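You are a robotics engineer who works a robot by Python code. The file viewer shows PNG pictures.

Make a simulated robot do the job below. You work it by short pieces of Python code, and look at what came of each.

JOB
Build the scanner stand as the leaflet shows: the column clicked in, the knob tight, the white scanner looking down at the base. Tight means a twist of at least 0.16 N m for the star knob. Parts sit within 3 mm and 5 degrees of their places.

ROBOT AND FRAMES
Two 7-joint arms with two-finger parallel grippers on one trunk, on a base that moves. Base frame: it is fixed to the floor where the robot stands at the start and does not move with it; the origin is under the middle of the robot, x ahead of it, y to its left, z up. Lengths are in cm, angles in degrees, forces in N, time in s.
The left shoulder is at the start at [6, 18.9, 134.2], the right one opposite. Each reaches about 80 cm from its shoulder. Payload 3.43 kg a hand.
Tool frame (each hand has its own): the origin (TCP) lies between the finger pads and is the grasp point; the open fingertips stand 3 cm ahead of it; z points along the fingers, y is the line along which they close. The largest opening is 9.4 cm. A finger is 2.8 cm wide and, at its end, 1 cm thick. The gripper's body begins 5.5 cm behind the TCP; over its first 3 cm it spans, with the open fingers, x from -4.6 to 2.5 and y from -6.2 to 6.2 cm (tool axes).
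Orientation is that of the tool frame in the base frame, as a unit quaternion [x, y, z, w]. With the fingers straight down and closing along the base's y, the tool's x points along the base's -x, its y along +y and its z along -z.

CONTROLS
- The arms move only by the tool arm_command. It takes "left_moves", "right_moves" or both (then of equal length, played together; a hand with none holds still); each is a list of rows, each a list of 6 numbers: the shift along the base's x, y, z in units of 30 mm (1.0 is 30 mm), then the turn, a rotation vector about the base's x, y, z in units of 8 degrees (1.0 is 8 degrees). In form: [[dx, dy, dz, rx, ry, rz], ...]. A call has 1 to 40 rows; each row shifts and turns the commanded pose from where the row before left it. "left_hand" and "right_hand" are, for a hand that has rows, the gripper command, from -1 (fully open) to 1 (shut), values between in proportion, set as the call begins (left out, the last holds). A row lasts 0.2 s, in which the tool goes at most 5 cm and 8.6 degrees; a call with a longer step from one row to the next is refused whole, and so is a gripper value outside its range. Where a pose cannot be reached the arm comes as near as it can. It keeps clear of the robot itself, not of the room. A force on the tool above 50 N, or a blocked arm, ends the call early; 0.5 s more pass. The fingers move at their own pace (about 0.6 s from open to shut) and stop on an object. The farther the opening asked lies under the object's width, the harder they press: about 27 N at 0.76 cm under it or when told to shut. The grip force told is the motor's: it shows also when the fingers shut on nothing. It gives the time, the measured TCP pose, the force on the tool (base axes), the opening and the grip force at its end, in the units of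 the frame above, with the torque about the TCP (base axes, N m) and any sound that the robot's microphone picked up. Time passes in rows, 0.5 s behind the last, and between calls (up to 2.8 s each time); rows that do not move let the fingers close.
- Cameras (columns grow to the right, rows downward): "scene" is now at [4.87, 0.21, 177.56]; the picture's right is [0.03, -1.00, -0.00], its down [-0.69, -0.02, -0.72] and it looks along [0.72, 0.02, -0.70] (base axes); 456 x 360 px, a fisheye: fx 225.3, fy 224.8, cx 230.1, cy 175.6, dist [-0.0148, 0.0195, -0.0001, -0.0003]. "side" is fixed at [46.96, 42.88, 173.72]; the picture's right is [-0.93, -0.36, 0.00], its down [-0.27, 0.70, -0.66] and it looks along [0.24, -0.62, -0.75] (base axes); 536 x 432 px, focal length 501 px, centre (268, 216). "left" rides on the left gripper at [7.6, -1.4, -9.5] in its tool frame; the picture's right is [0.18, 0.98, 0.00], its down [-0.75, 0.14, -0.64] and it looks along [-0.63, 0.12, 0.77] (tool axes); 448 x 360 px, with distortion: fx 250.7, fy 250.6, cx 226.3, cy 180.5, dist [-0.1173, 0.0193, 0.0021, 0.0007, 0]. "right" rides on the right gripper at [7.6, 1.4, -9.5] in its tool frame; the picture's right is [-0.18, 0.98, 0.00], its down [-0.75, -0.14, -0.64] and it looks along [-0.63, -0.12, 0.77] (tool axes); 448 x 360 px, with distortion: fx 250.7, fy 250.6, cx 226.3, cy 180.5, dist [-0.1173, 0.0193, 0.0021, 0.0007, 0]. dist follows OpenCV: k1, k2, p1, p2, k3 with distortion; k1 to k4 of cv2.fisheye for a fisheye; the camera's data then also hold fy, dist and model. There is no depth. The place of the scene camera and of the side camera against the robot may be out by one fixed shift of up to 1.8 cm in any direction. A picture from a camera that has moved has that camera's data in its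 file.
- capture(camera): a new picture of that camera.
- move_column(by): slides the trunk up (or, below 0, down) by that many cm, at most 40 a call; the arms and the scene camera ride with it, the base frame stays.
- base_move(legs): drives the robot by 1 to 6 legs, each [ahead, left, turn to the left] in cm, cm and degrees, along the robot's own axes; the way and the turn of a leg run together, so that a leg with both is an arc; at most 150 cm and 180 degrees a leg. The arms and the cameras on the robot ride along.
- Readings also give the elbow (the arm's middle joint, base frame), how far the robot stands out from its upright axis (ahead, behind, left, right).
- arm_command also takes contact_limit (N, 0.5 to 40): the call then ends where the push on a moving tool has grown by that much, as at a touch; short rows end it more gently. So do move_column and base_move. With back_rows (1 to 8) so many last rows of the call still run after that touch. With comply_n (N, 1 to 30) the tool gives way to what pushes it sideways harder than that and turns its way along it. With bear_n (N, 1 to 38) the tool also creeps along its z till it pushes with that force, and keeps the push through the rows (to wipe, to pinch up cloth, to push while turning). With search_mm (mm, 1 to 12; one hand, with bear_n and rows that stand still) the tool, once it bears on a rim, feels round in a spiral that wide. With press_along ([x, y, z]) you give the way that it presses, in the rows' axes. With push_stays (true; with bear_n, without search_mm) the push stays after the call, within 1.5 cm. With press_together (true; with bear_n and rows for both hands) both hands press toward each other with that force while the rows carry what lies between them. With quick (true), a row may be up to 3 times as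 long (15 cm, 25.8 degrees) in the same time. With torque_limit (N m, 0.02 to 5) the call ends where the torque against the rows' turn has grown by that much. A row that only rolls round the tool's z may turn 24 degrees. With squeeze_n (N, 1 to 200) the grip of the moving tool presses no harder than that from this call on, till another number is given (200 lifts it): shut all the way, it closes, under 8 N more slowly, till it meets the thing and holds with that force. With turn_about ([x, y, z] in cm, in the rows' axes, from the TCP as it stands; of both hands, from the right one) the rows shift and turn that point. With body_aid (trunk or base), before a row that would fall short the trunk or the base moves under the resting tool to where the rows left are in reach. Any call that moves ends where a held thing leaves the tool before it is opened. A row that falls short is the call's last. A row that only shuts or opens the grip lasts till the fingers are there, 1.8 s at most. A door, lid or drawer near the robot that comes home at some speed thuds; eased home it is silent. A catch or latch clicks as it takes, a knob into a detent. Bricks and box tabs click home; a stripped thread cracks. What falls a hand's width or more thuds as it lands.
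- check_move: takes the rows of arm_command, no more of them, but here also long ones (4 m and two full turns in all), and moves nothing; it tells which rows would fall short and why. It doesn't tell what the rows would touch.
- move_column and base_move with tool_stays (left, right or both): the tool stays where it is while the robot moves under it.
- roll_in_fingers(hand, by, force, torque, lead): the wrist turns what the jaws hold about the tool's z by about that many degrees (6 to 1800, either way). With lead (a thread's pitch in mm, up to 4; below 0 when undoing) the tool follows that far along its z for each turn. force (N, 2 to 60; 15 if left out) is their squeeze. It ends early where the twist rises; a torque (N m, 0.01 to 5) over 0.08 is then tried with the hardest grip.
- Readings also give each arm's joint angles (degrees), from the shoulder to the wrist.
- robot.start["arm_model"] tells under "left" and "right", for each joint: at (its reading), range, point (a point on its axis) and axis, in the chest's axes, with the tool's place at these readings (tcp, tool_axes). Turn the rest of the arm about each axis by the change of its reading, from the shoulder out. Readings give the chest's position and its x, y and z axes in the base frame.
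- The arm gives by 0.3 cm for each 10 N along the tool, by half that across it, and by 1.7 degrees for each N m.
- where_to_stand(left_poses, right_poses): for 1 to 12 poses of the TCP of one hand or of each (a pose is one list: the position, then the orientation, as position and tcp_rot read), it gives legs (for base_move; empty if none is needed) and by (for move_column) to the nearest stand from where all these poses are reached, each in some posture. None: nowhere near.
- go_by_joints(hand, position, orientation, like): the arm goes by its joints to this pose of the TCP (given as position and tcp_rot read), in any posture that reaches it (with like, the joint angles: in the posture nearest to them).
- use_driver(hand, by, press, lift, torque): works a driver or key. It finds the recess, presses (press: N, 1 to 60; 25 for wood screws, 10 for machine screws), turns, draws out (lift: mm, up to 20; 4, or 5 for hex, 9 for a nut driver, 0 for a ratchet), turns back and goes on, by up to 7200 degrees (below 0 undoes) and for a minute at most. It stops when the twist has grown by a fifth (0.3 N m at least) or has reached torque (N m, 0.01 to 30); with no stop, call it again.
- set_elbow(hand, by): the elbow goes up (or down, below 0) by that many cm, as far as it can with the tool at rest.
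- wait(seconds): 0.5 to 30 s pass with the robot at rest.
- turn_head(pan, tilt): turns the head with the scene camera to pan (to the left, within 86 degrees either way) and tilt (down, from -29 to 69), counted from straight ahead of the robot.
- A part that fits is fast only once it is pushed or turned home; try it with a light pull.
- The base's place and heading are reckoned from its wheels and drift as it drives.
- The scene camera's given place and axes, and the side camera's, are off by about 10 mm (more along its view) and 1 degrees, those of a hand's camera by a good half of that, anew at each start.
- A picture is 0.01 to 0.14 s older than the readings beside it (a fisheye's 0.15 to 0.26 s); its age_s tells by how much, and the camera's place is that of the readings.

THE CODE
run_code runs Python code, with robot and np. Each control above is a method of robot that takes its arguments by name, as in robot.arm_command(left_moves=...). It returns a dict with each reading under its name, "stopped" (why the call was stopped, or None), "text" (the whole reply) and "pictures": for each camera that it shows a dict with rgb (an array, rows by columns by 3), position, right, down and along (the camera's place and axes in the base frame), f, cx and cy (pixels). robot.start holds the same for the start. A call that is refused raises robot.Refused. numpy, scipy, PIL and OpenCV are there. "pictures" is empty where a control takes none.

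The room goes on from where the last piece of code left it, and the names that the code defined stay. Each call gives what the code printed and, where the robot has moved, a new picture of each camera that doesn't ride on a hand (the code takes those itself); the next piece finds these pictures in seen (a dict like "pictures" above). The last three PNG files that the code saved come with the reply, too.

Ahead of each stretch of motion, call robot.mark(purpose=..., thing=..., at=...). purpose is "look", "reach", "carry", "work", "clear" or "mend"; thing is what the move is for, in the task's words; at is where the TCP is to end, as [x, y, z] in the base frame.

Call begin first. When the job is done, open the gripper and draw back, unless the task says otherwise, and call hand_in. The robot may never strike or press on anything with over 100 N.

Request:
begin()

```text
The code runs in /workdir/runs/start0.
time_s: 0.0
left_position: [40.69, 7.36, 107.68]
left_tcp_rot: [0.0, 1.0, 0.0, -0.001]
left_ft_force: [0.4, -0.3, -0.6]
left_moment: [0.0, -0.02, -0.01]
left_grip_width: 9.41
left_gripper_force: 0.0
left_joint angles: [-18.3, 33.4, 25.4, 101.8, 0.0, 19.3, 18.3]
left_elbow: [28.92, 11.29, 152.84]
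right_position: [32.66, -25.19, 108.1]
right_tcp_rot: [0.0, 1.0, 0.0, -0.001]
right_ft_force: [0.1, -0.3, -0.3]
right_moment: [-0.01, 0.0, -0.03]
right_grip_width: 9.4
right_gripper_force: 0.0
right_joint angles: [13.5, 23.0, 31.0, 120.1, 0.0, 5.9, -13.6]
right_elbow: [26.49, -23.56, 155.34]
trunk travel left (down, up): [-91.4, 7.6]
robot x, y, heading: [-0.1, -0.03, -0.0]
stands out: [45.7, 23.0, 27.1, 31.5]
chest position: [0.3, -0.07, 134.14]
chest axes: [[1.0, 0.0, -0.0016], [0.0, 1.0, 0.0006], [0.0016, -0.0006, 1.0]]
head pan, tilt: [1.7, 44.0]
at 0 s; pictures: scene, side
```

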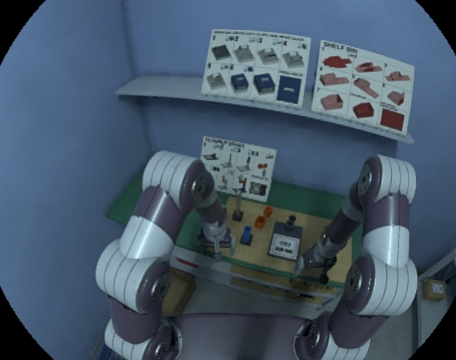

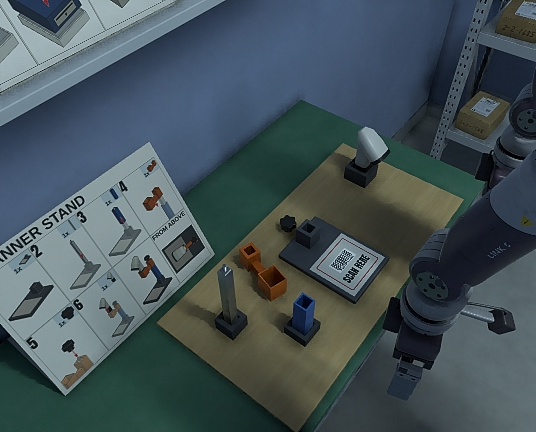

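```python
from PIL import Image
import cv2
print(robot.start.keys())
P=robot.start['pictures']
for k,v in P.items():
    print(k,{a:(b if a!='rgb' else b.shape) for a,b in v.items()})
def sv(rgb,name,box=None,s=3):
    im=Image.fromarray(rgb)
    if box: im=im.crop(box)
    im=im.resize((int(im.width*s),int(im.height*s)),Image.LANCZOS)
    im.save(name)
sv(P['side']['rgb'],'a.png',(0,130,230,410),4.5)
sv(P['side']['rgb'],'b.png',(190,110,420,360),5)
l=robot.capture(camera='left'); r=robot.capture(camera='right')
print(l.keys())
sv(np.hstack([l['pictures']['left']['rgb'],r['pictures']['right']['rgb']]),'c.png',None,2)
print(robot.start['arm_model'])
```

```text
dict_keys(['stopped', 'text', 'time_s', 'left_position', 'left_tcp_rot', 'left_ft_force', 'left_moment', 'left_grip_width', 'left_gripper_force', 'left_joint angles', 'left_elbow', 'right_position', 'right_tcp_rot', 'right_ft_force', 'right_moment', 'right_grip_width', 'right_gripper_force', 'right_joint angles', 'right_elbow', 'trunk travel left (down, up)', 'robot x, y, heading', 'stands out', 'chest position', 'chest axes', 'head pan, tilt', 'pictures', 'arm_model'])
scene {'position': array([  4.87,   0.21, 177.56]), 'right': array([ 2.980e-02, -9.996e-01, -6.000e-04]), 'down': array([-0.695 , -0.0203, -0.7187]), 'along': array([ 0.7184,  0.0219, -0.6953]), 'f': 225.3, 'cx': 230.1, 'cy': 175.6, 'fy': 224.8, 'dist': array([-0.0148,  0.0195, -0.0001, -0.0003]), 'model': 'fisheye', 'age_s': 0.171, 'rgb': (360, 456, 3)}
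right {'position': array([ 25.  , -23.84, 117.63]), 'right': array([ 1.839e-01,  9.829e-01, -1.000e-04]), 'down': array([ 0.7547, -0.1411,  0.6407]), 'along': array([ 0.6298, -0.1179, -0.7678]), 'f': 250.7, 'cx': 226.3, 'cy': 180.5, 'fy': 250.6, 'dist': array([-0.1173,  0.0193,  0.0021,  0.0007,  0.    ]), 'model': 'radial', 'age_s': 0.022, 'rgb': (360, 448, 3)}
left {'position': array([ 32.99,   5.98, 117.19]), 'right': array([-0.1822,  0.9832,  0.0021]), 'down': array([0.7557, 0.1387, 0.64  ]), 'along': array([ 0.629 ,  0.1182, -0.7684]), 'f': 250.7, 'cx': 226.3, 'cy': 180.5, 'fy': 250.6, 'dist': array([-0.1173,  0.0193,  0.0021,  0.0007,  0.    ]), 'model': 'radial', 'age_s': 0.04, 'rgb': (360, 448, 3)}
side {'position': array([ 46.96,  42.88, 173.72]), 'right': array([-0.9324, -0.3615,  0.    ]), 'down': array([-0.2707,  0.6983, -0.6626]), 'along': array([ 0.2395, -0.6178, -0.7489]), 'f': 500.9, 'cx': 268.0, 'cy': 216.0, 'age_s': 0.071, 'rgb': (432, 536, 3)}
dict_keys(['stopped', 'text', 'taken', 'pictures'])
{'left': {'at': [-18.28, 33.44, 25.43, 101.78, -0.03, 19.32, 18.31], 'range': [[-129.0, 129.0], [-18.0, 155.0], [-26.0, 95.0], [2.0, 147.0], [-164.0, 164.0], [-115.0, 55.0], [-172.0, 172.0]], 'point': [[5.8, 18.96, -9.96], [5.79, 18.96, 0.04], [14.07, 16.23, 13.3], [28.67, 11.4, 18.57], [34.51, 9.47, 11.56], [40.33, 7.55, -5.78], [40.34, 7.55, -12.78]], 'axis': [[-0.0016, 0.0006, 1.0], [0.3137, 0.9495, -0.0001], [0.3137, 0.9495, -0.0001], [0.3137, 0.9495, -0.0001], [-0.3162, 0.1045, 0.9429], [0.3142, 0.9494, 0.0001], [-0.0022, 0.0006, 1.0]], 'slides': [False, False, False, False, False, False, False], 'tcp': [40.37, 7.54, -26.28], 'tool_axes': [[-1.0, 0.0001, -0.0022], [0.0001, 1.0, -0.0006], [0.0022, -0.0006, -1.0]]}, 'right': {'at': [13.54, 22.96, 31.05, 120.11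, 0.03, 5.86, -13.58], 'range': [[-129.0, 129.0], [-18.0, 155.0], [-26.0, 95.0], [2.0, 147.0], [-164.0, 164.0], [-115.0, 55.0], [-172.0, 172.0]], 'point': [[5.8, -18.81, -9.94], [5.79, -18.8, 0.06], [11.78, -20.25, 14.69], [26.24, -23.73, 21.24], [30.47, -24.75, 12.99], [32.33, -25.2, -5.3], [32.35, -25.2, -12.3]], 'axis': [[0.0016, -0.0006, -1.0], [0.2342, 0.9722, -0.0002], [0.2342, 0.9722, -0.0002], [0.2342, 0.9722, -0.0002], [0.1012, -0.0246, -0.9946], [0.2348, 0.972, -0.0001], [0.002, -0.0006, -1.0]], 'slides': [False, False, False, False, False, False, False], 'tcp': [32.37, -25.21, -25.8], 'tool_axes': [[-1.0, -0.0001, -0.002], [-0.0001, 1.0, -0.0006], [0.002, -0.0006, -1.0]]}}
at 0 s; pictures: a.png, b.png, c.png
```

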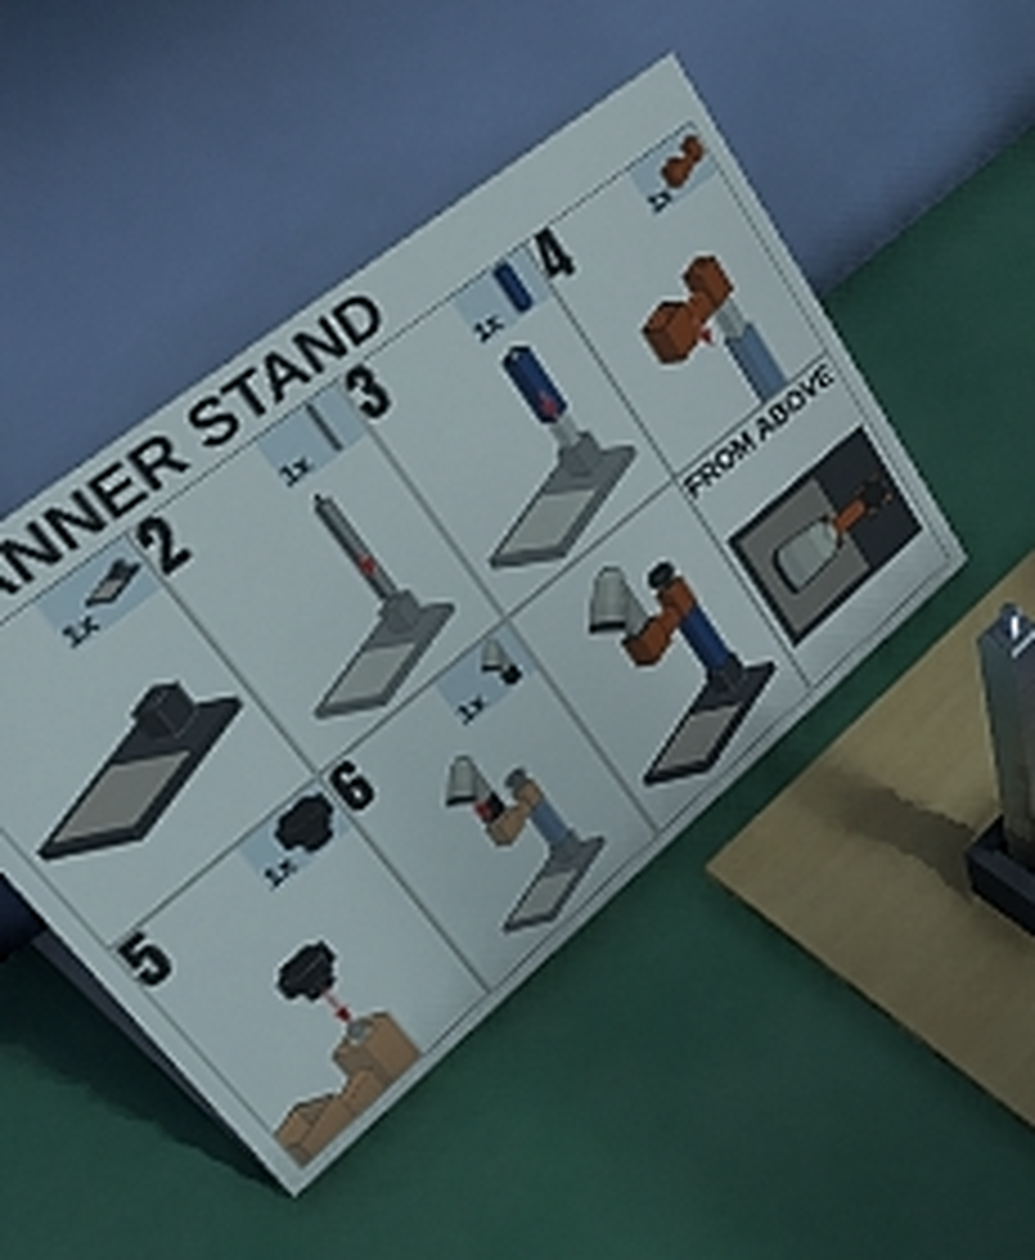

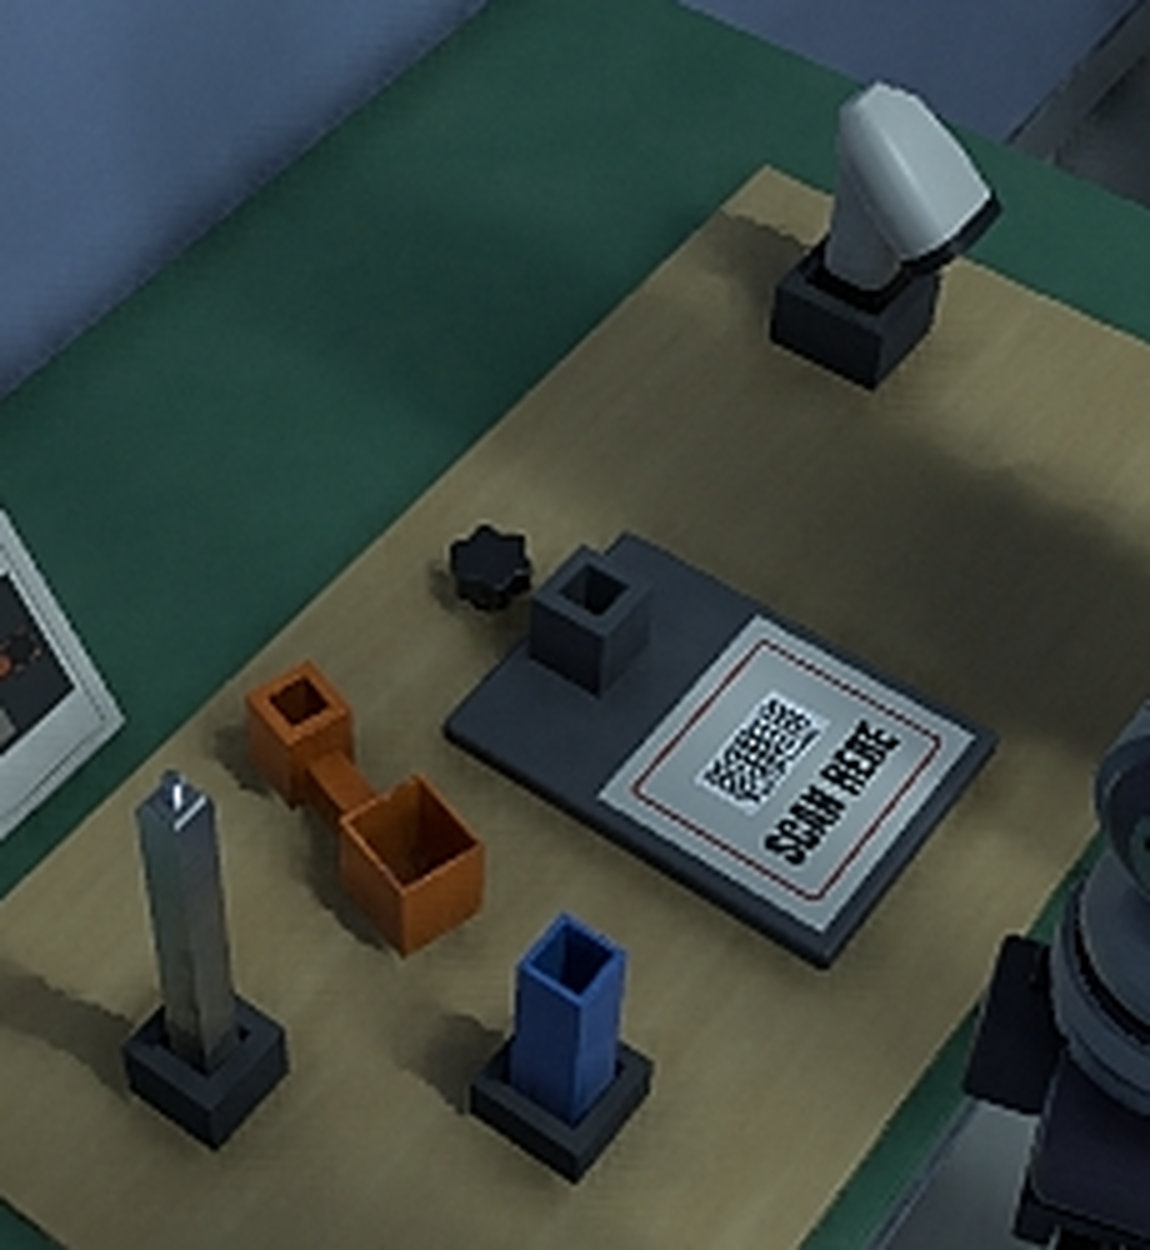

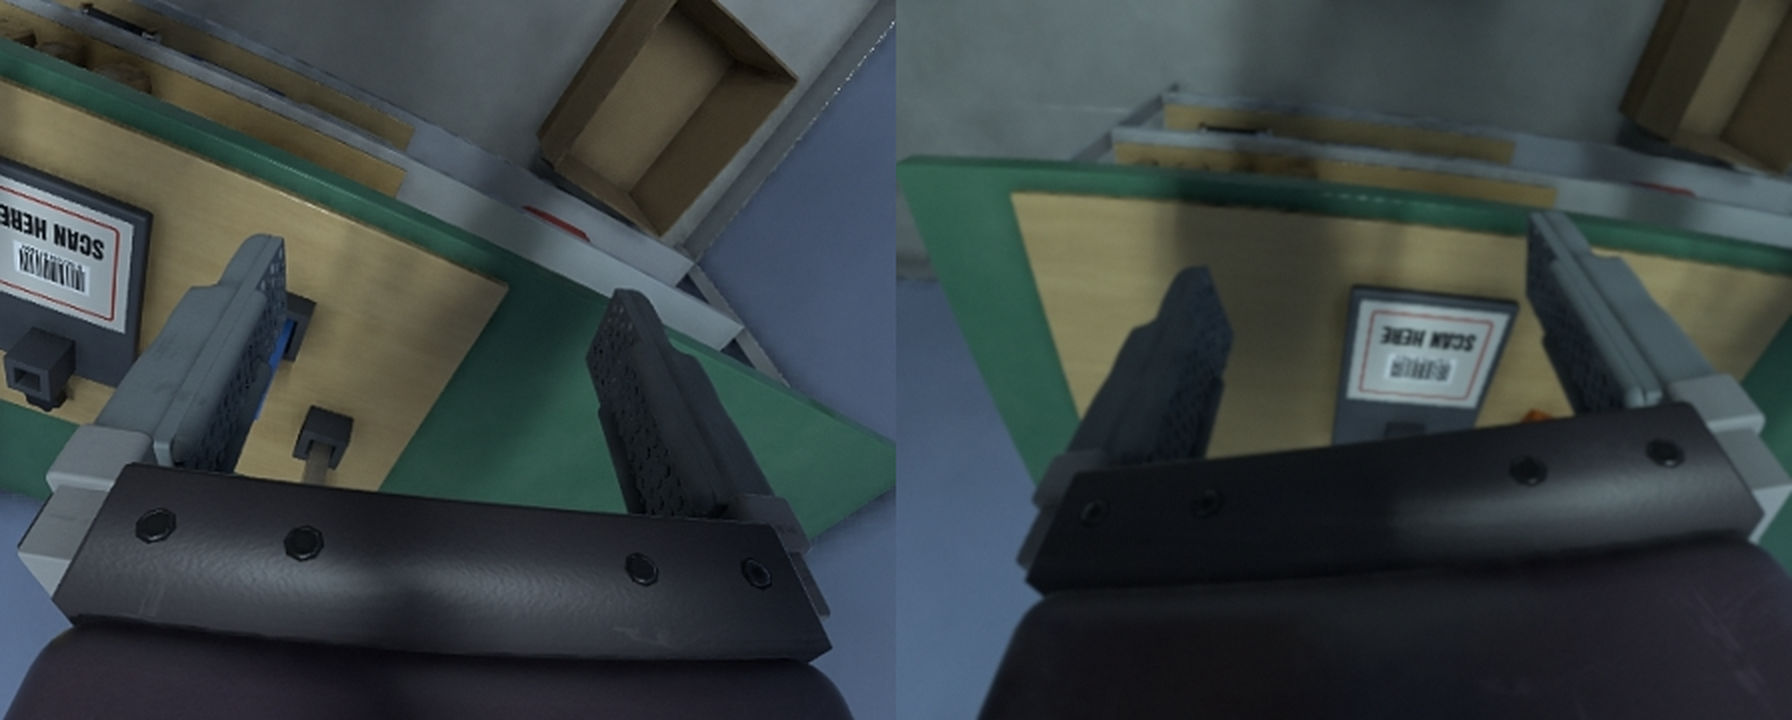

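```python
def avg(cam,n=6):
    ps=[robot.capture(camera=cam)['pictures'][cam] for i in range(n)]
    p=dict(ps[-1]); p['rgb']=np.clip(np.mean([q['rgb'].astype(float) for q in ps],0)+.5,0,255).astype(np.uint8)
    return p
S0=avg('side',8); C0=avg('scene',8); L0=avg('left',4); R0=avg('right',4)
def gam(rgb,g=0.7,k=1.0): return (255*np.clip(k*(rgb/255.),0,1)**g).astype(np.uint8)
src=np.float32([[-55,266],[149.5,142],[214.5,254],[65.5,395.5]])
dst=np.float32([[0,0],[1500,0],[1500,1000],[0,1000]])
H=cv2.getPerspectiveTransform(src,dst)
Image.fromarray(gam(cv2.warpPerspective(S0['rgb'],H,(1500,1000),flags=cv2.INTER_LANCZOS4),0.9,1.4)).save('a.png')
sv(gam(C0['rgb'],0.85,1.2),'b.png',(185,125,365,305),7)
print(robot.capture(camera='side')['text'])
```

```text
taken
at 0 s; pictures: a.png, b.png
```

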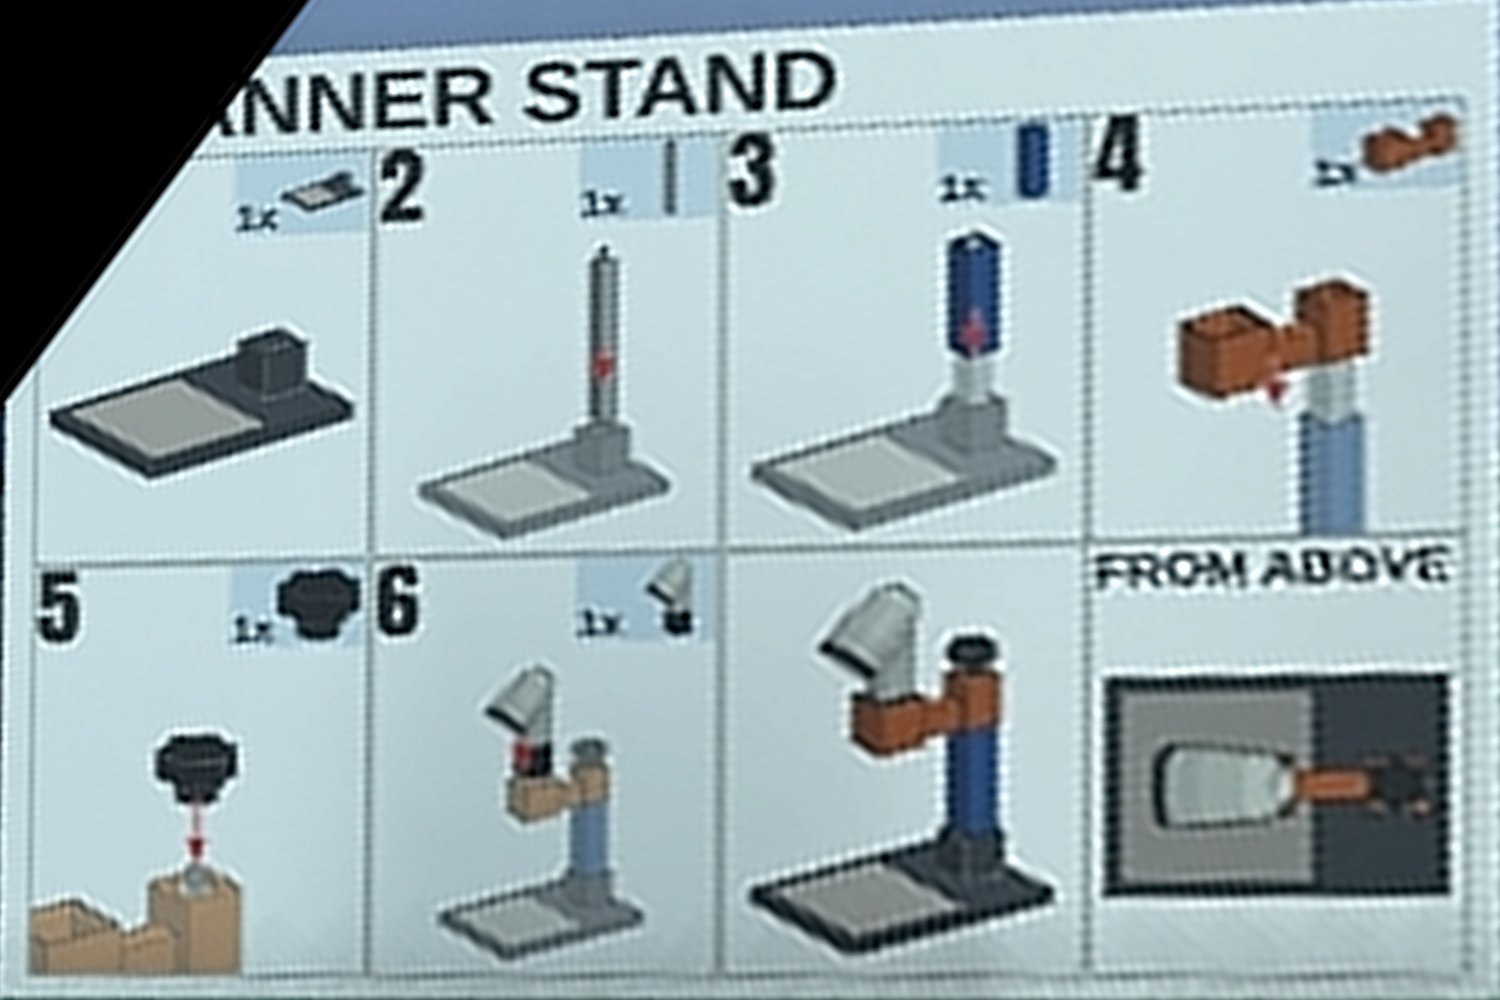

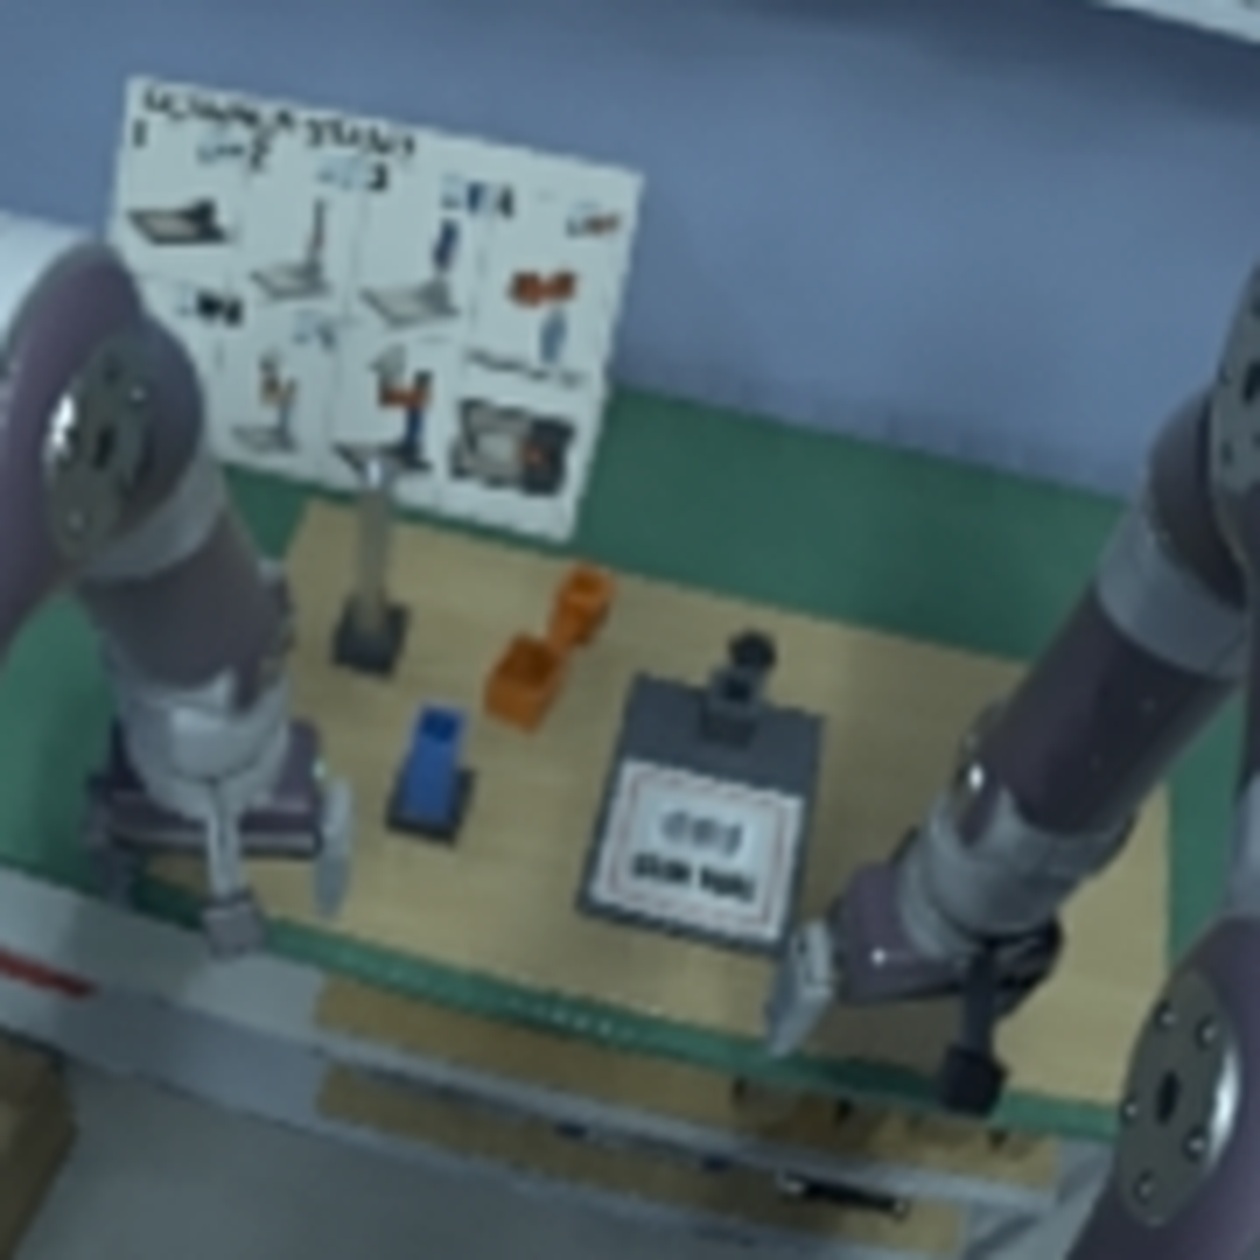

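```python
from PIL import ImageDraw
from scipy.spatial.transform import Rotation as Rot
from scipy.optimize import least_squares
np.set_printoptions(precision=3,suppress=True,linewidth=150)
def camR(p):
    R=np.array([p['right'],p['down'],p['along']],float).T
    u,s,vt=np.linalg.svd(R); return u@vt
def proj(p,X):
    X=np.atleast_2d(np.array(X,float)); c=(X-np.array(p['position']))@camR(p)
    x=c[:,0]/c[:,2]; y=c[:,1]/c[:,2]; m=p.get('model')
    if m=='fisheye':
        r=np.hypot(x,y)+1e-12; t=np.arctan2(np.hypot(c[:,0],c[:,1]),c[:,2]); k=p['dist']
        td=t*(1+k[0]*t**2+k[1]*t**4+k[2]*t**6+k[3]*t**8); x=x*td/r; y=y*td/r
    elif m=='radial':
        k1,k2,p1,p2,k3=p['dist']; r2=x*x+y*y; f=1+k1*r2+k2*r2**2+k3*r2**3
        x,y=x*f+2*p1*x*y+p2*(r2+2*x*x), y*f+p1*(r2+2*y*y)+2*p2*x*y
    return np.c_[p['f']*x+p['cx'],p.get('fy',p['f'])*y+p['cy']]
def ray(p,uv):
    K=np.array([[p['f'],0,p['cx']],[0,p.get('fy',p['f']),p['cy']],[0,0,1.]]); a=np.array(uv,float).reshape(1,1,2); m=p.get('model')
    if m=='fisheye': x,y=cv2.fisheye.undistortPoints(a,K,np.array(p['dist'],float)).ravel()
    elif m=='radial': x,y=cv2.undistortPointsIter(a,K,np.array(p['dist'],float),None,None,(3,50,1e-9)).ravel()
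    else: x,y=(uv[0]-p['cx'])/p['f'],(uv[1]-p['cy'])/p['f']
    d=camR(p)@np.array([x,y,1.]); return np.array(p['position'],float),d/np.linalg.norm(d)
def onz(p,uv,z):
    o,d=ray(p,uv); return o+d*(z-o[2])/d[2]
def tri(obs):
    A=np.zeros((3,3)); b=np.zeros(3)
    for p,uv in obs:
        o,d=ray(p,uv); M=np.eye(3)-np.outer(d,d); A+=M; b+=M@o
    X=np.linalg.solve(A,b); return X,[ (proj(p,X)[0]-uv).round(1).tolist() for p,uv in obs]
def zoom(p,box,s,name=None,g=0.7,k=1.2,step=10,lines=None,pts=None):
    # pixel centres at integer coordinates
    x0,y0,x1,y1=[int(v) for v in box]
    im=Image.fromarray(gam(p['rgb'],g,k)).crop((x0,y0,x1,y1)).resize(((x1-x0)*s,(y1-y0)*s),Image.BICUBIC)
    d=ImageDraw.Draw(im); T=lambda u,v:((u-x0+.5)*s,(v-y0+.5)*s)
    if step:
        for u in range((x0//step+1)*step,x1,step):
            d.text((T(u,0)[0]-8,1),str(u),fill=(255,255,0))
            for v in range((y0//step+1)*step,y1,step):
                a,b=T(u,v); d.line([a-2,b,a+2,b],fill=(255,255,0)); d.line([a,b-2,a,b+2],fill=(255,255,0))
        for v in range((y0//step+1)*step,y1,step): d.text((1,T(0,v)[1]-5),str(v),fill=(255,255,0))
    for L in (lines or []):
        q=proj(p,L); d.line([T(*a) for a in q],fill=(255,0,60),width=1)
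    if pts is not None:
        for q in proj(p,pts):
            a,b=T(*q); d.ellipse([a-3,b-3,a+3,b+3],outline=(0,255,0))
    if name: im.save(name)
    return im
zoom(S0,(270,205,395,310),11,'a.png')
zoom(S0,(208,235,328,350),11,'b.png')
zoom(L0,(0,70,270,255),6,'c.png')
```

```text
at 0 s; pictures: a.png, b.png, c.png
```

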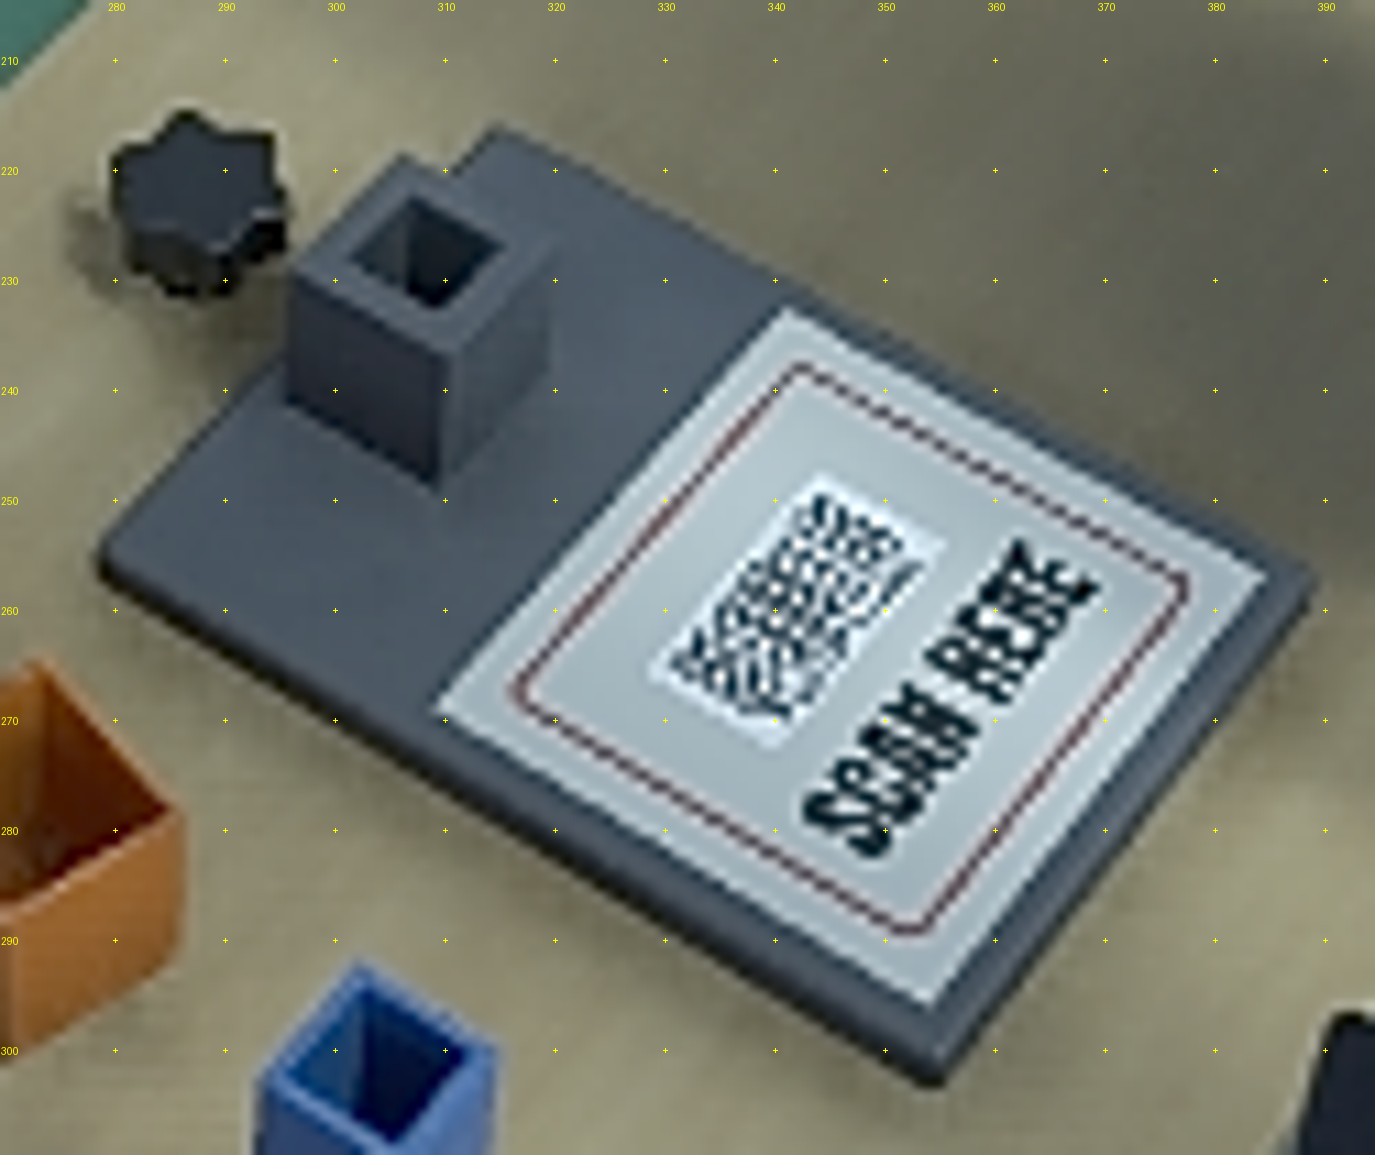

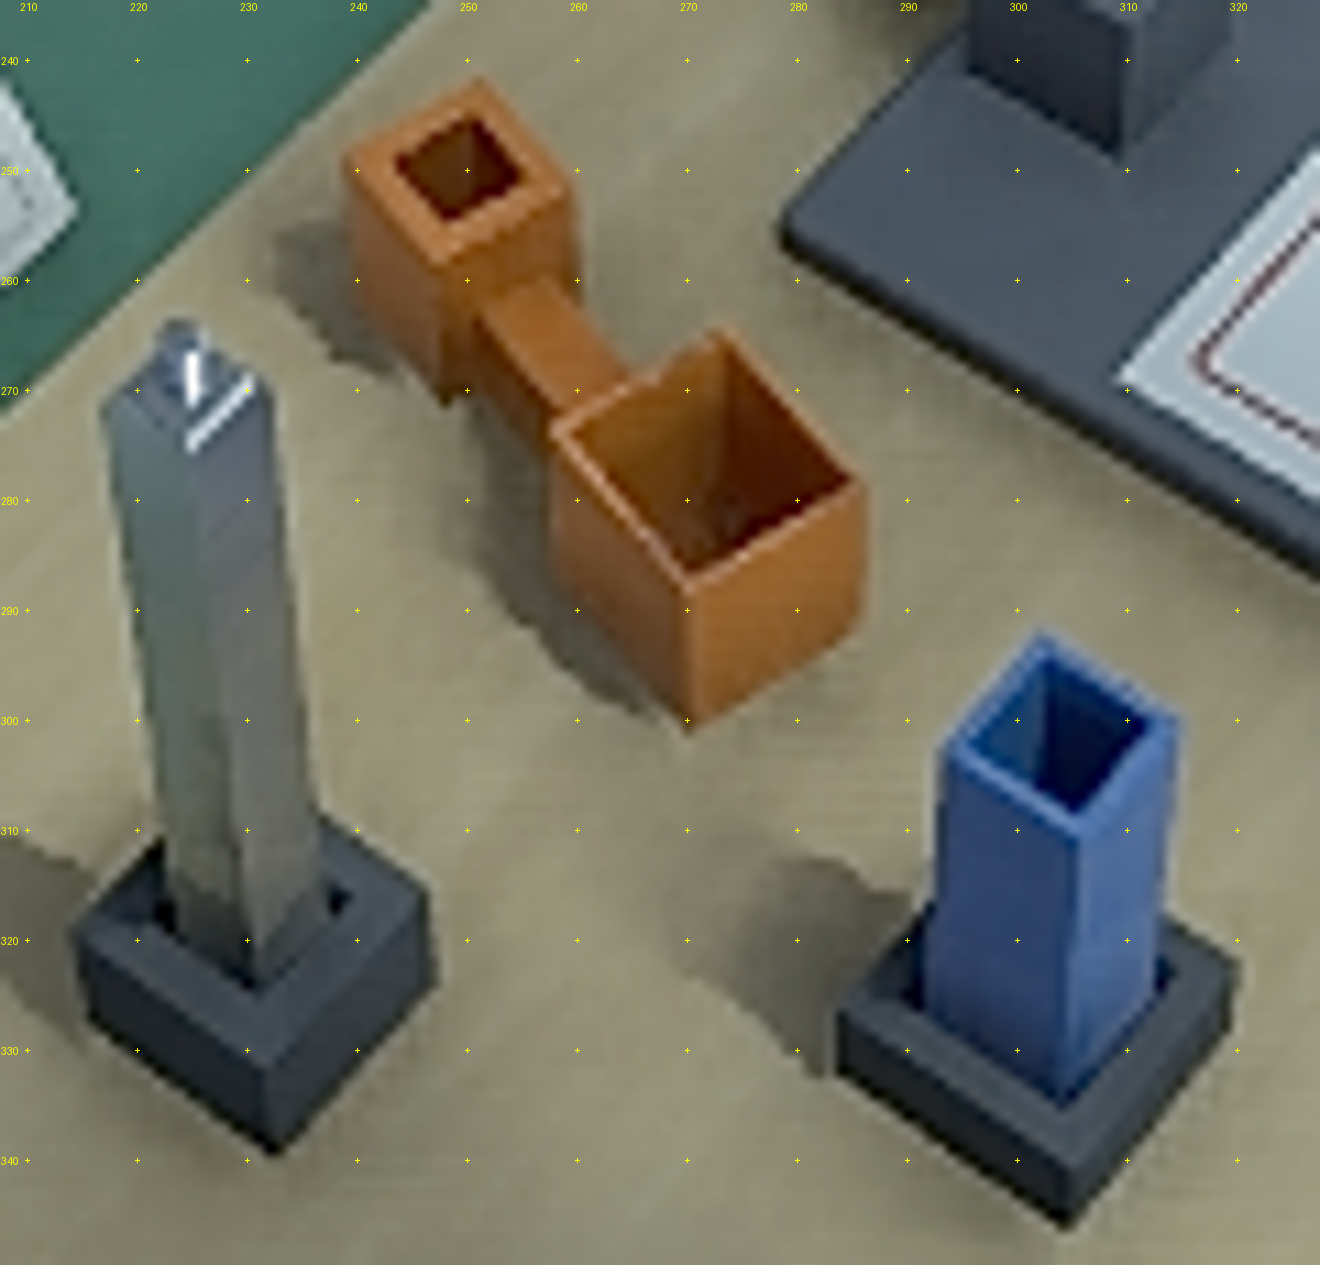

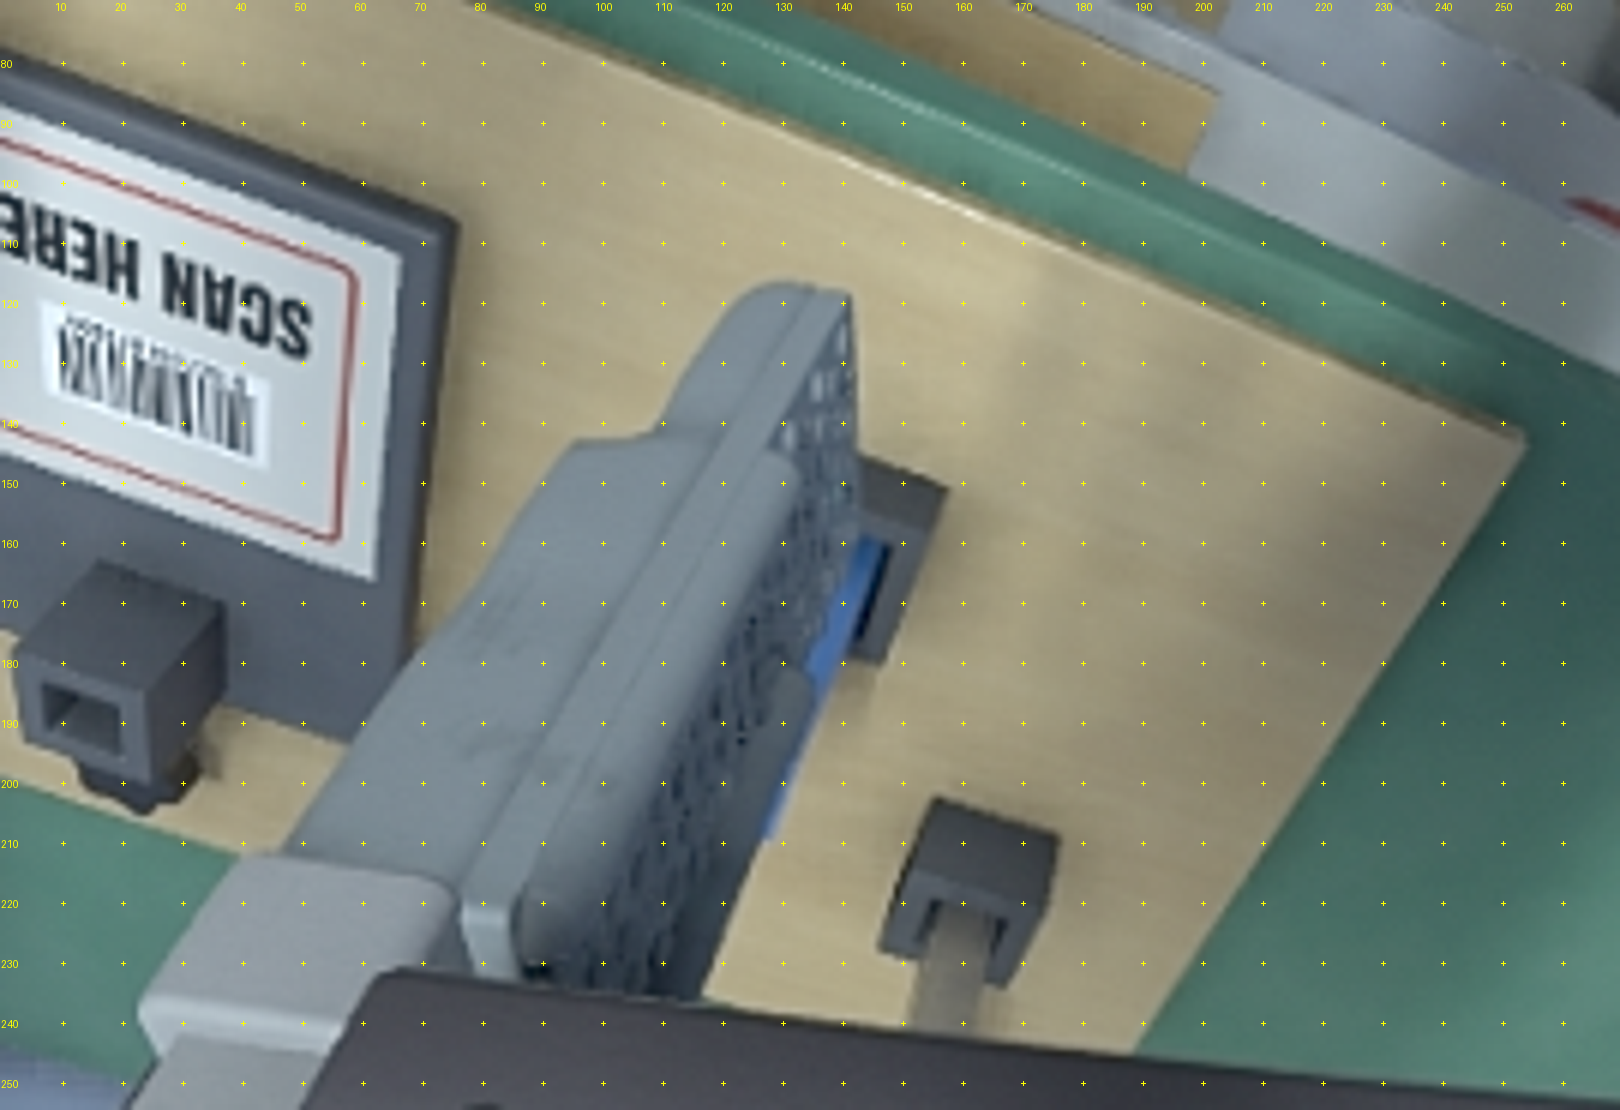

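```python
zoom(R0,(205,130,335,230),10,'a.png')
zoom(S0,(330,115,400,195),14,'b.png')
zoom(C0,(220,185,320,270),13,'c.png')
```

```text
at 0 s; pictures: a.png, b.png, c.png
```

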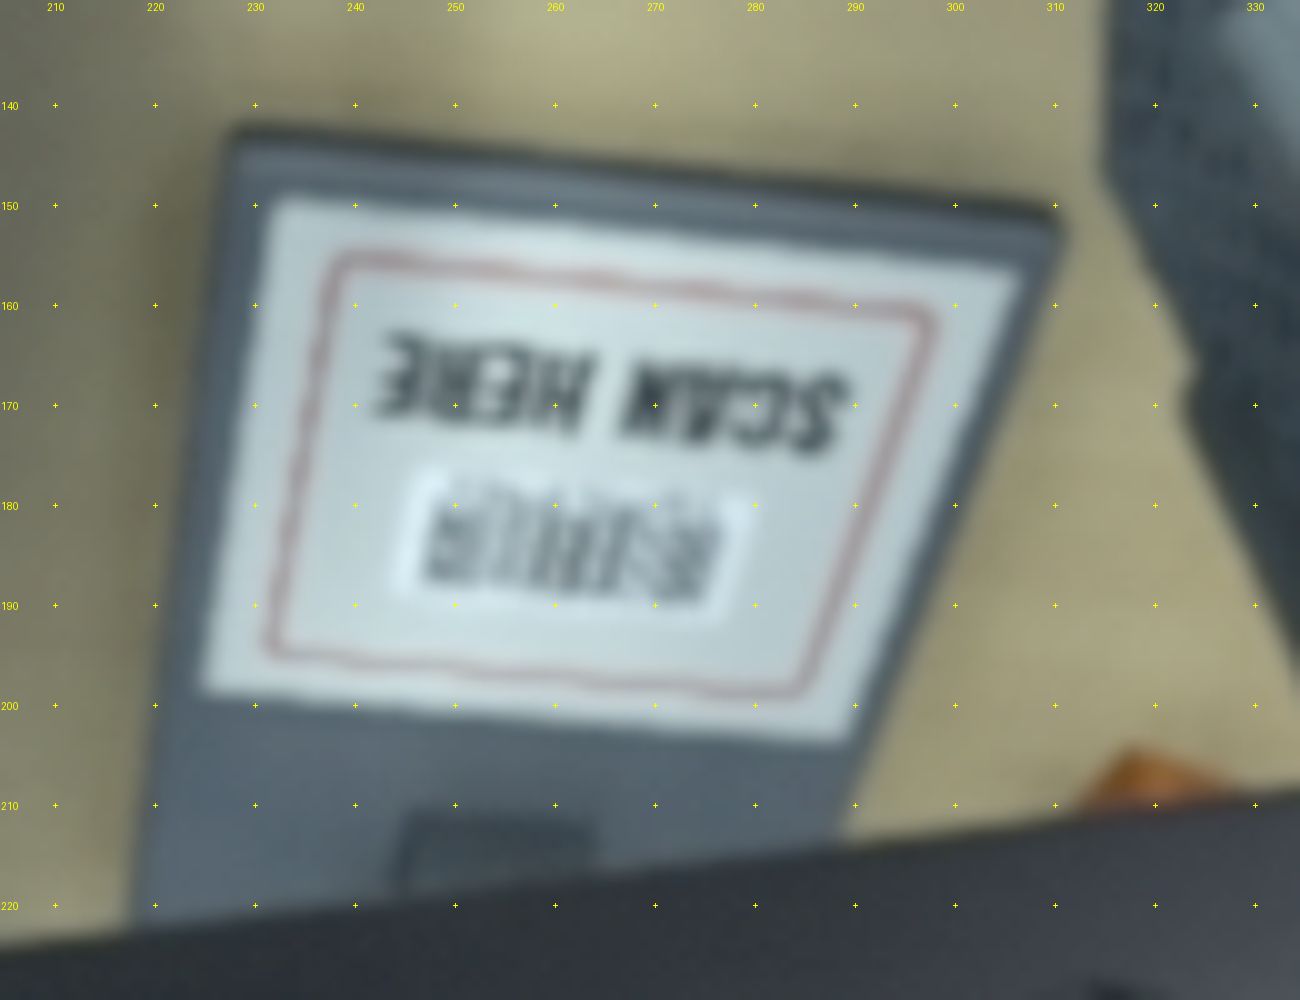

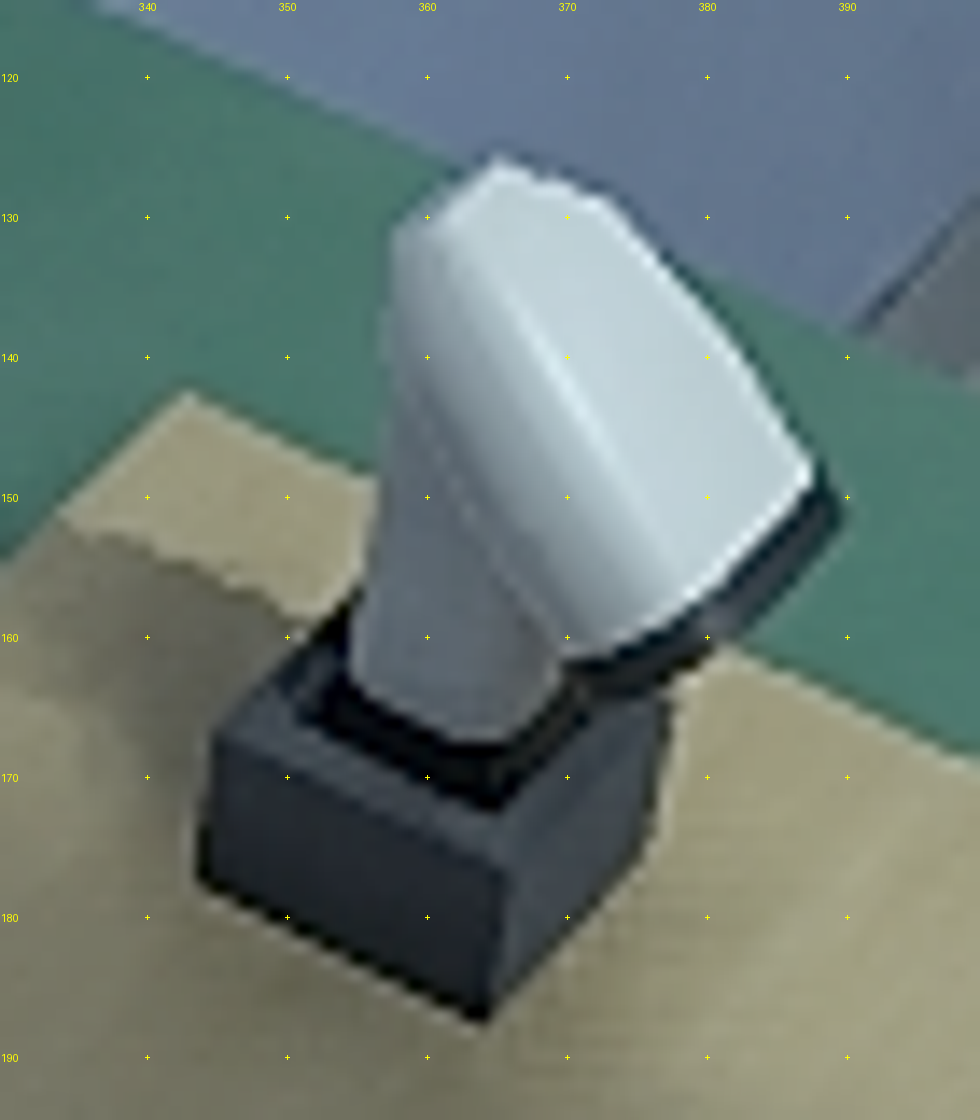

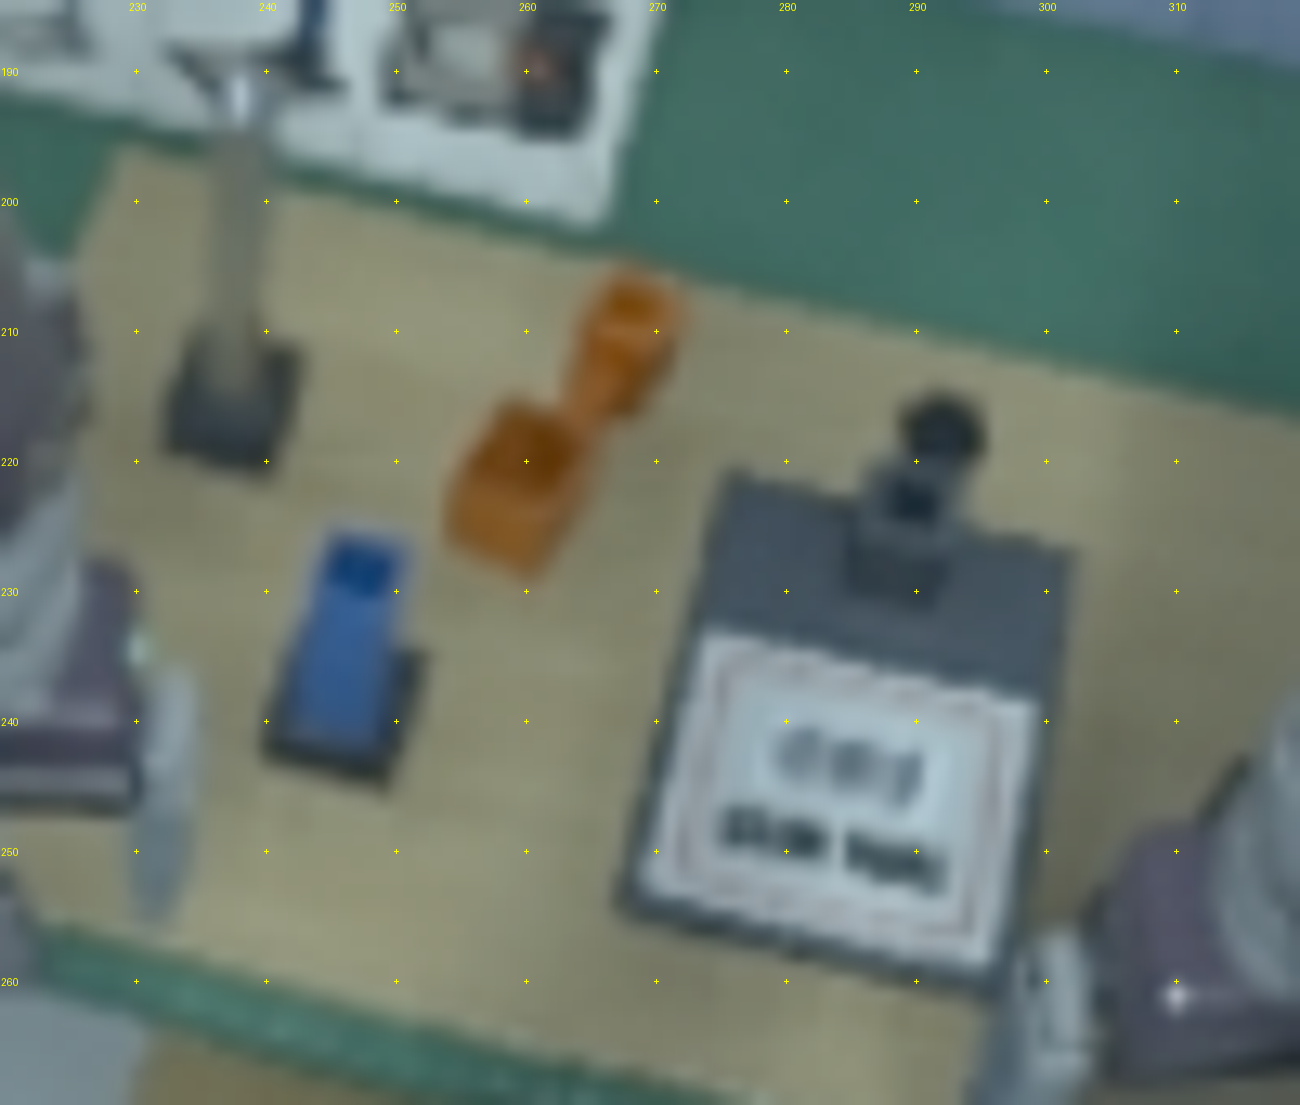

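```python
def mosaic(ims,name,cols=3):
    w=max(i.width for i in ims); h=max(i.height for i in ims); rows=(len(ims)+cols-1)//cols
    M=Image.new('RGB',((w+4)*cols,(h+4)*rows))
    for k,i in enumerate(ims): M.paste(i,((k%cols)*(w+4),(k//cols)*(h+4)))
    M.save(name)
def around(p,u,v,r=15,s=12,**k): return zoom(p,(int(u)-r,int(v)-r,int(u)+r,int(v)+r),s,step=5,**k)
mosaic([around(S0,343,144),around(S0,463,200),around(S0,158,322),around(S0,298,420),around(R0,57,96),around(L0,253,143),around(C0,229,196),around(C0,347,284)],'a.png',4)
```

```text
at 0 s; pictures: a.png
```

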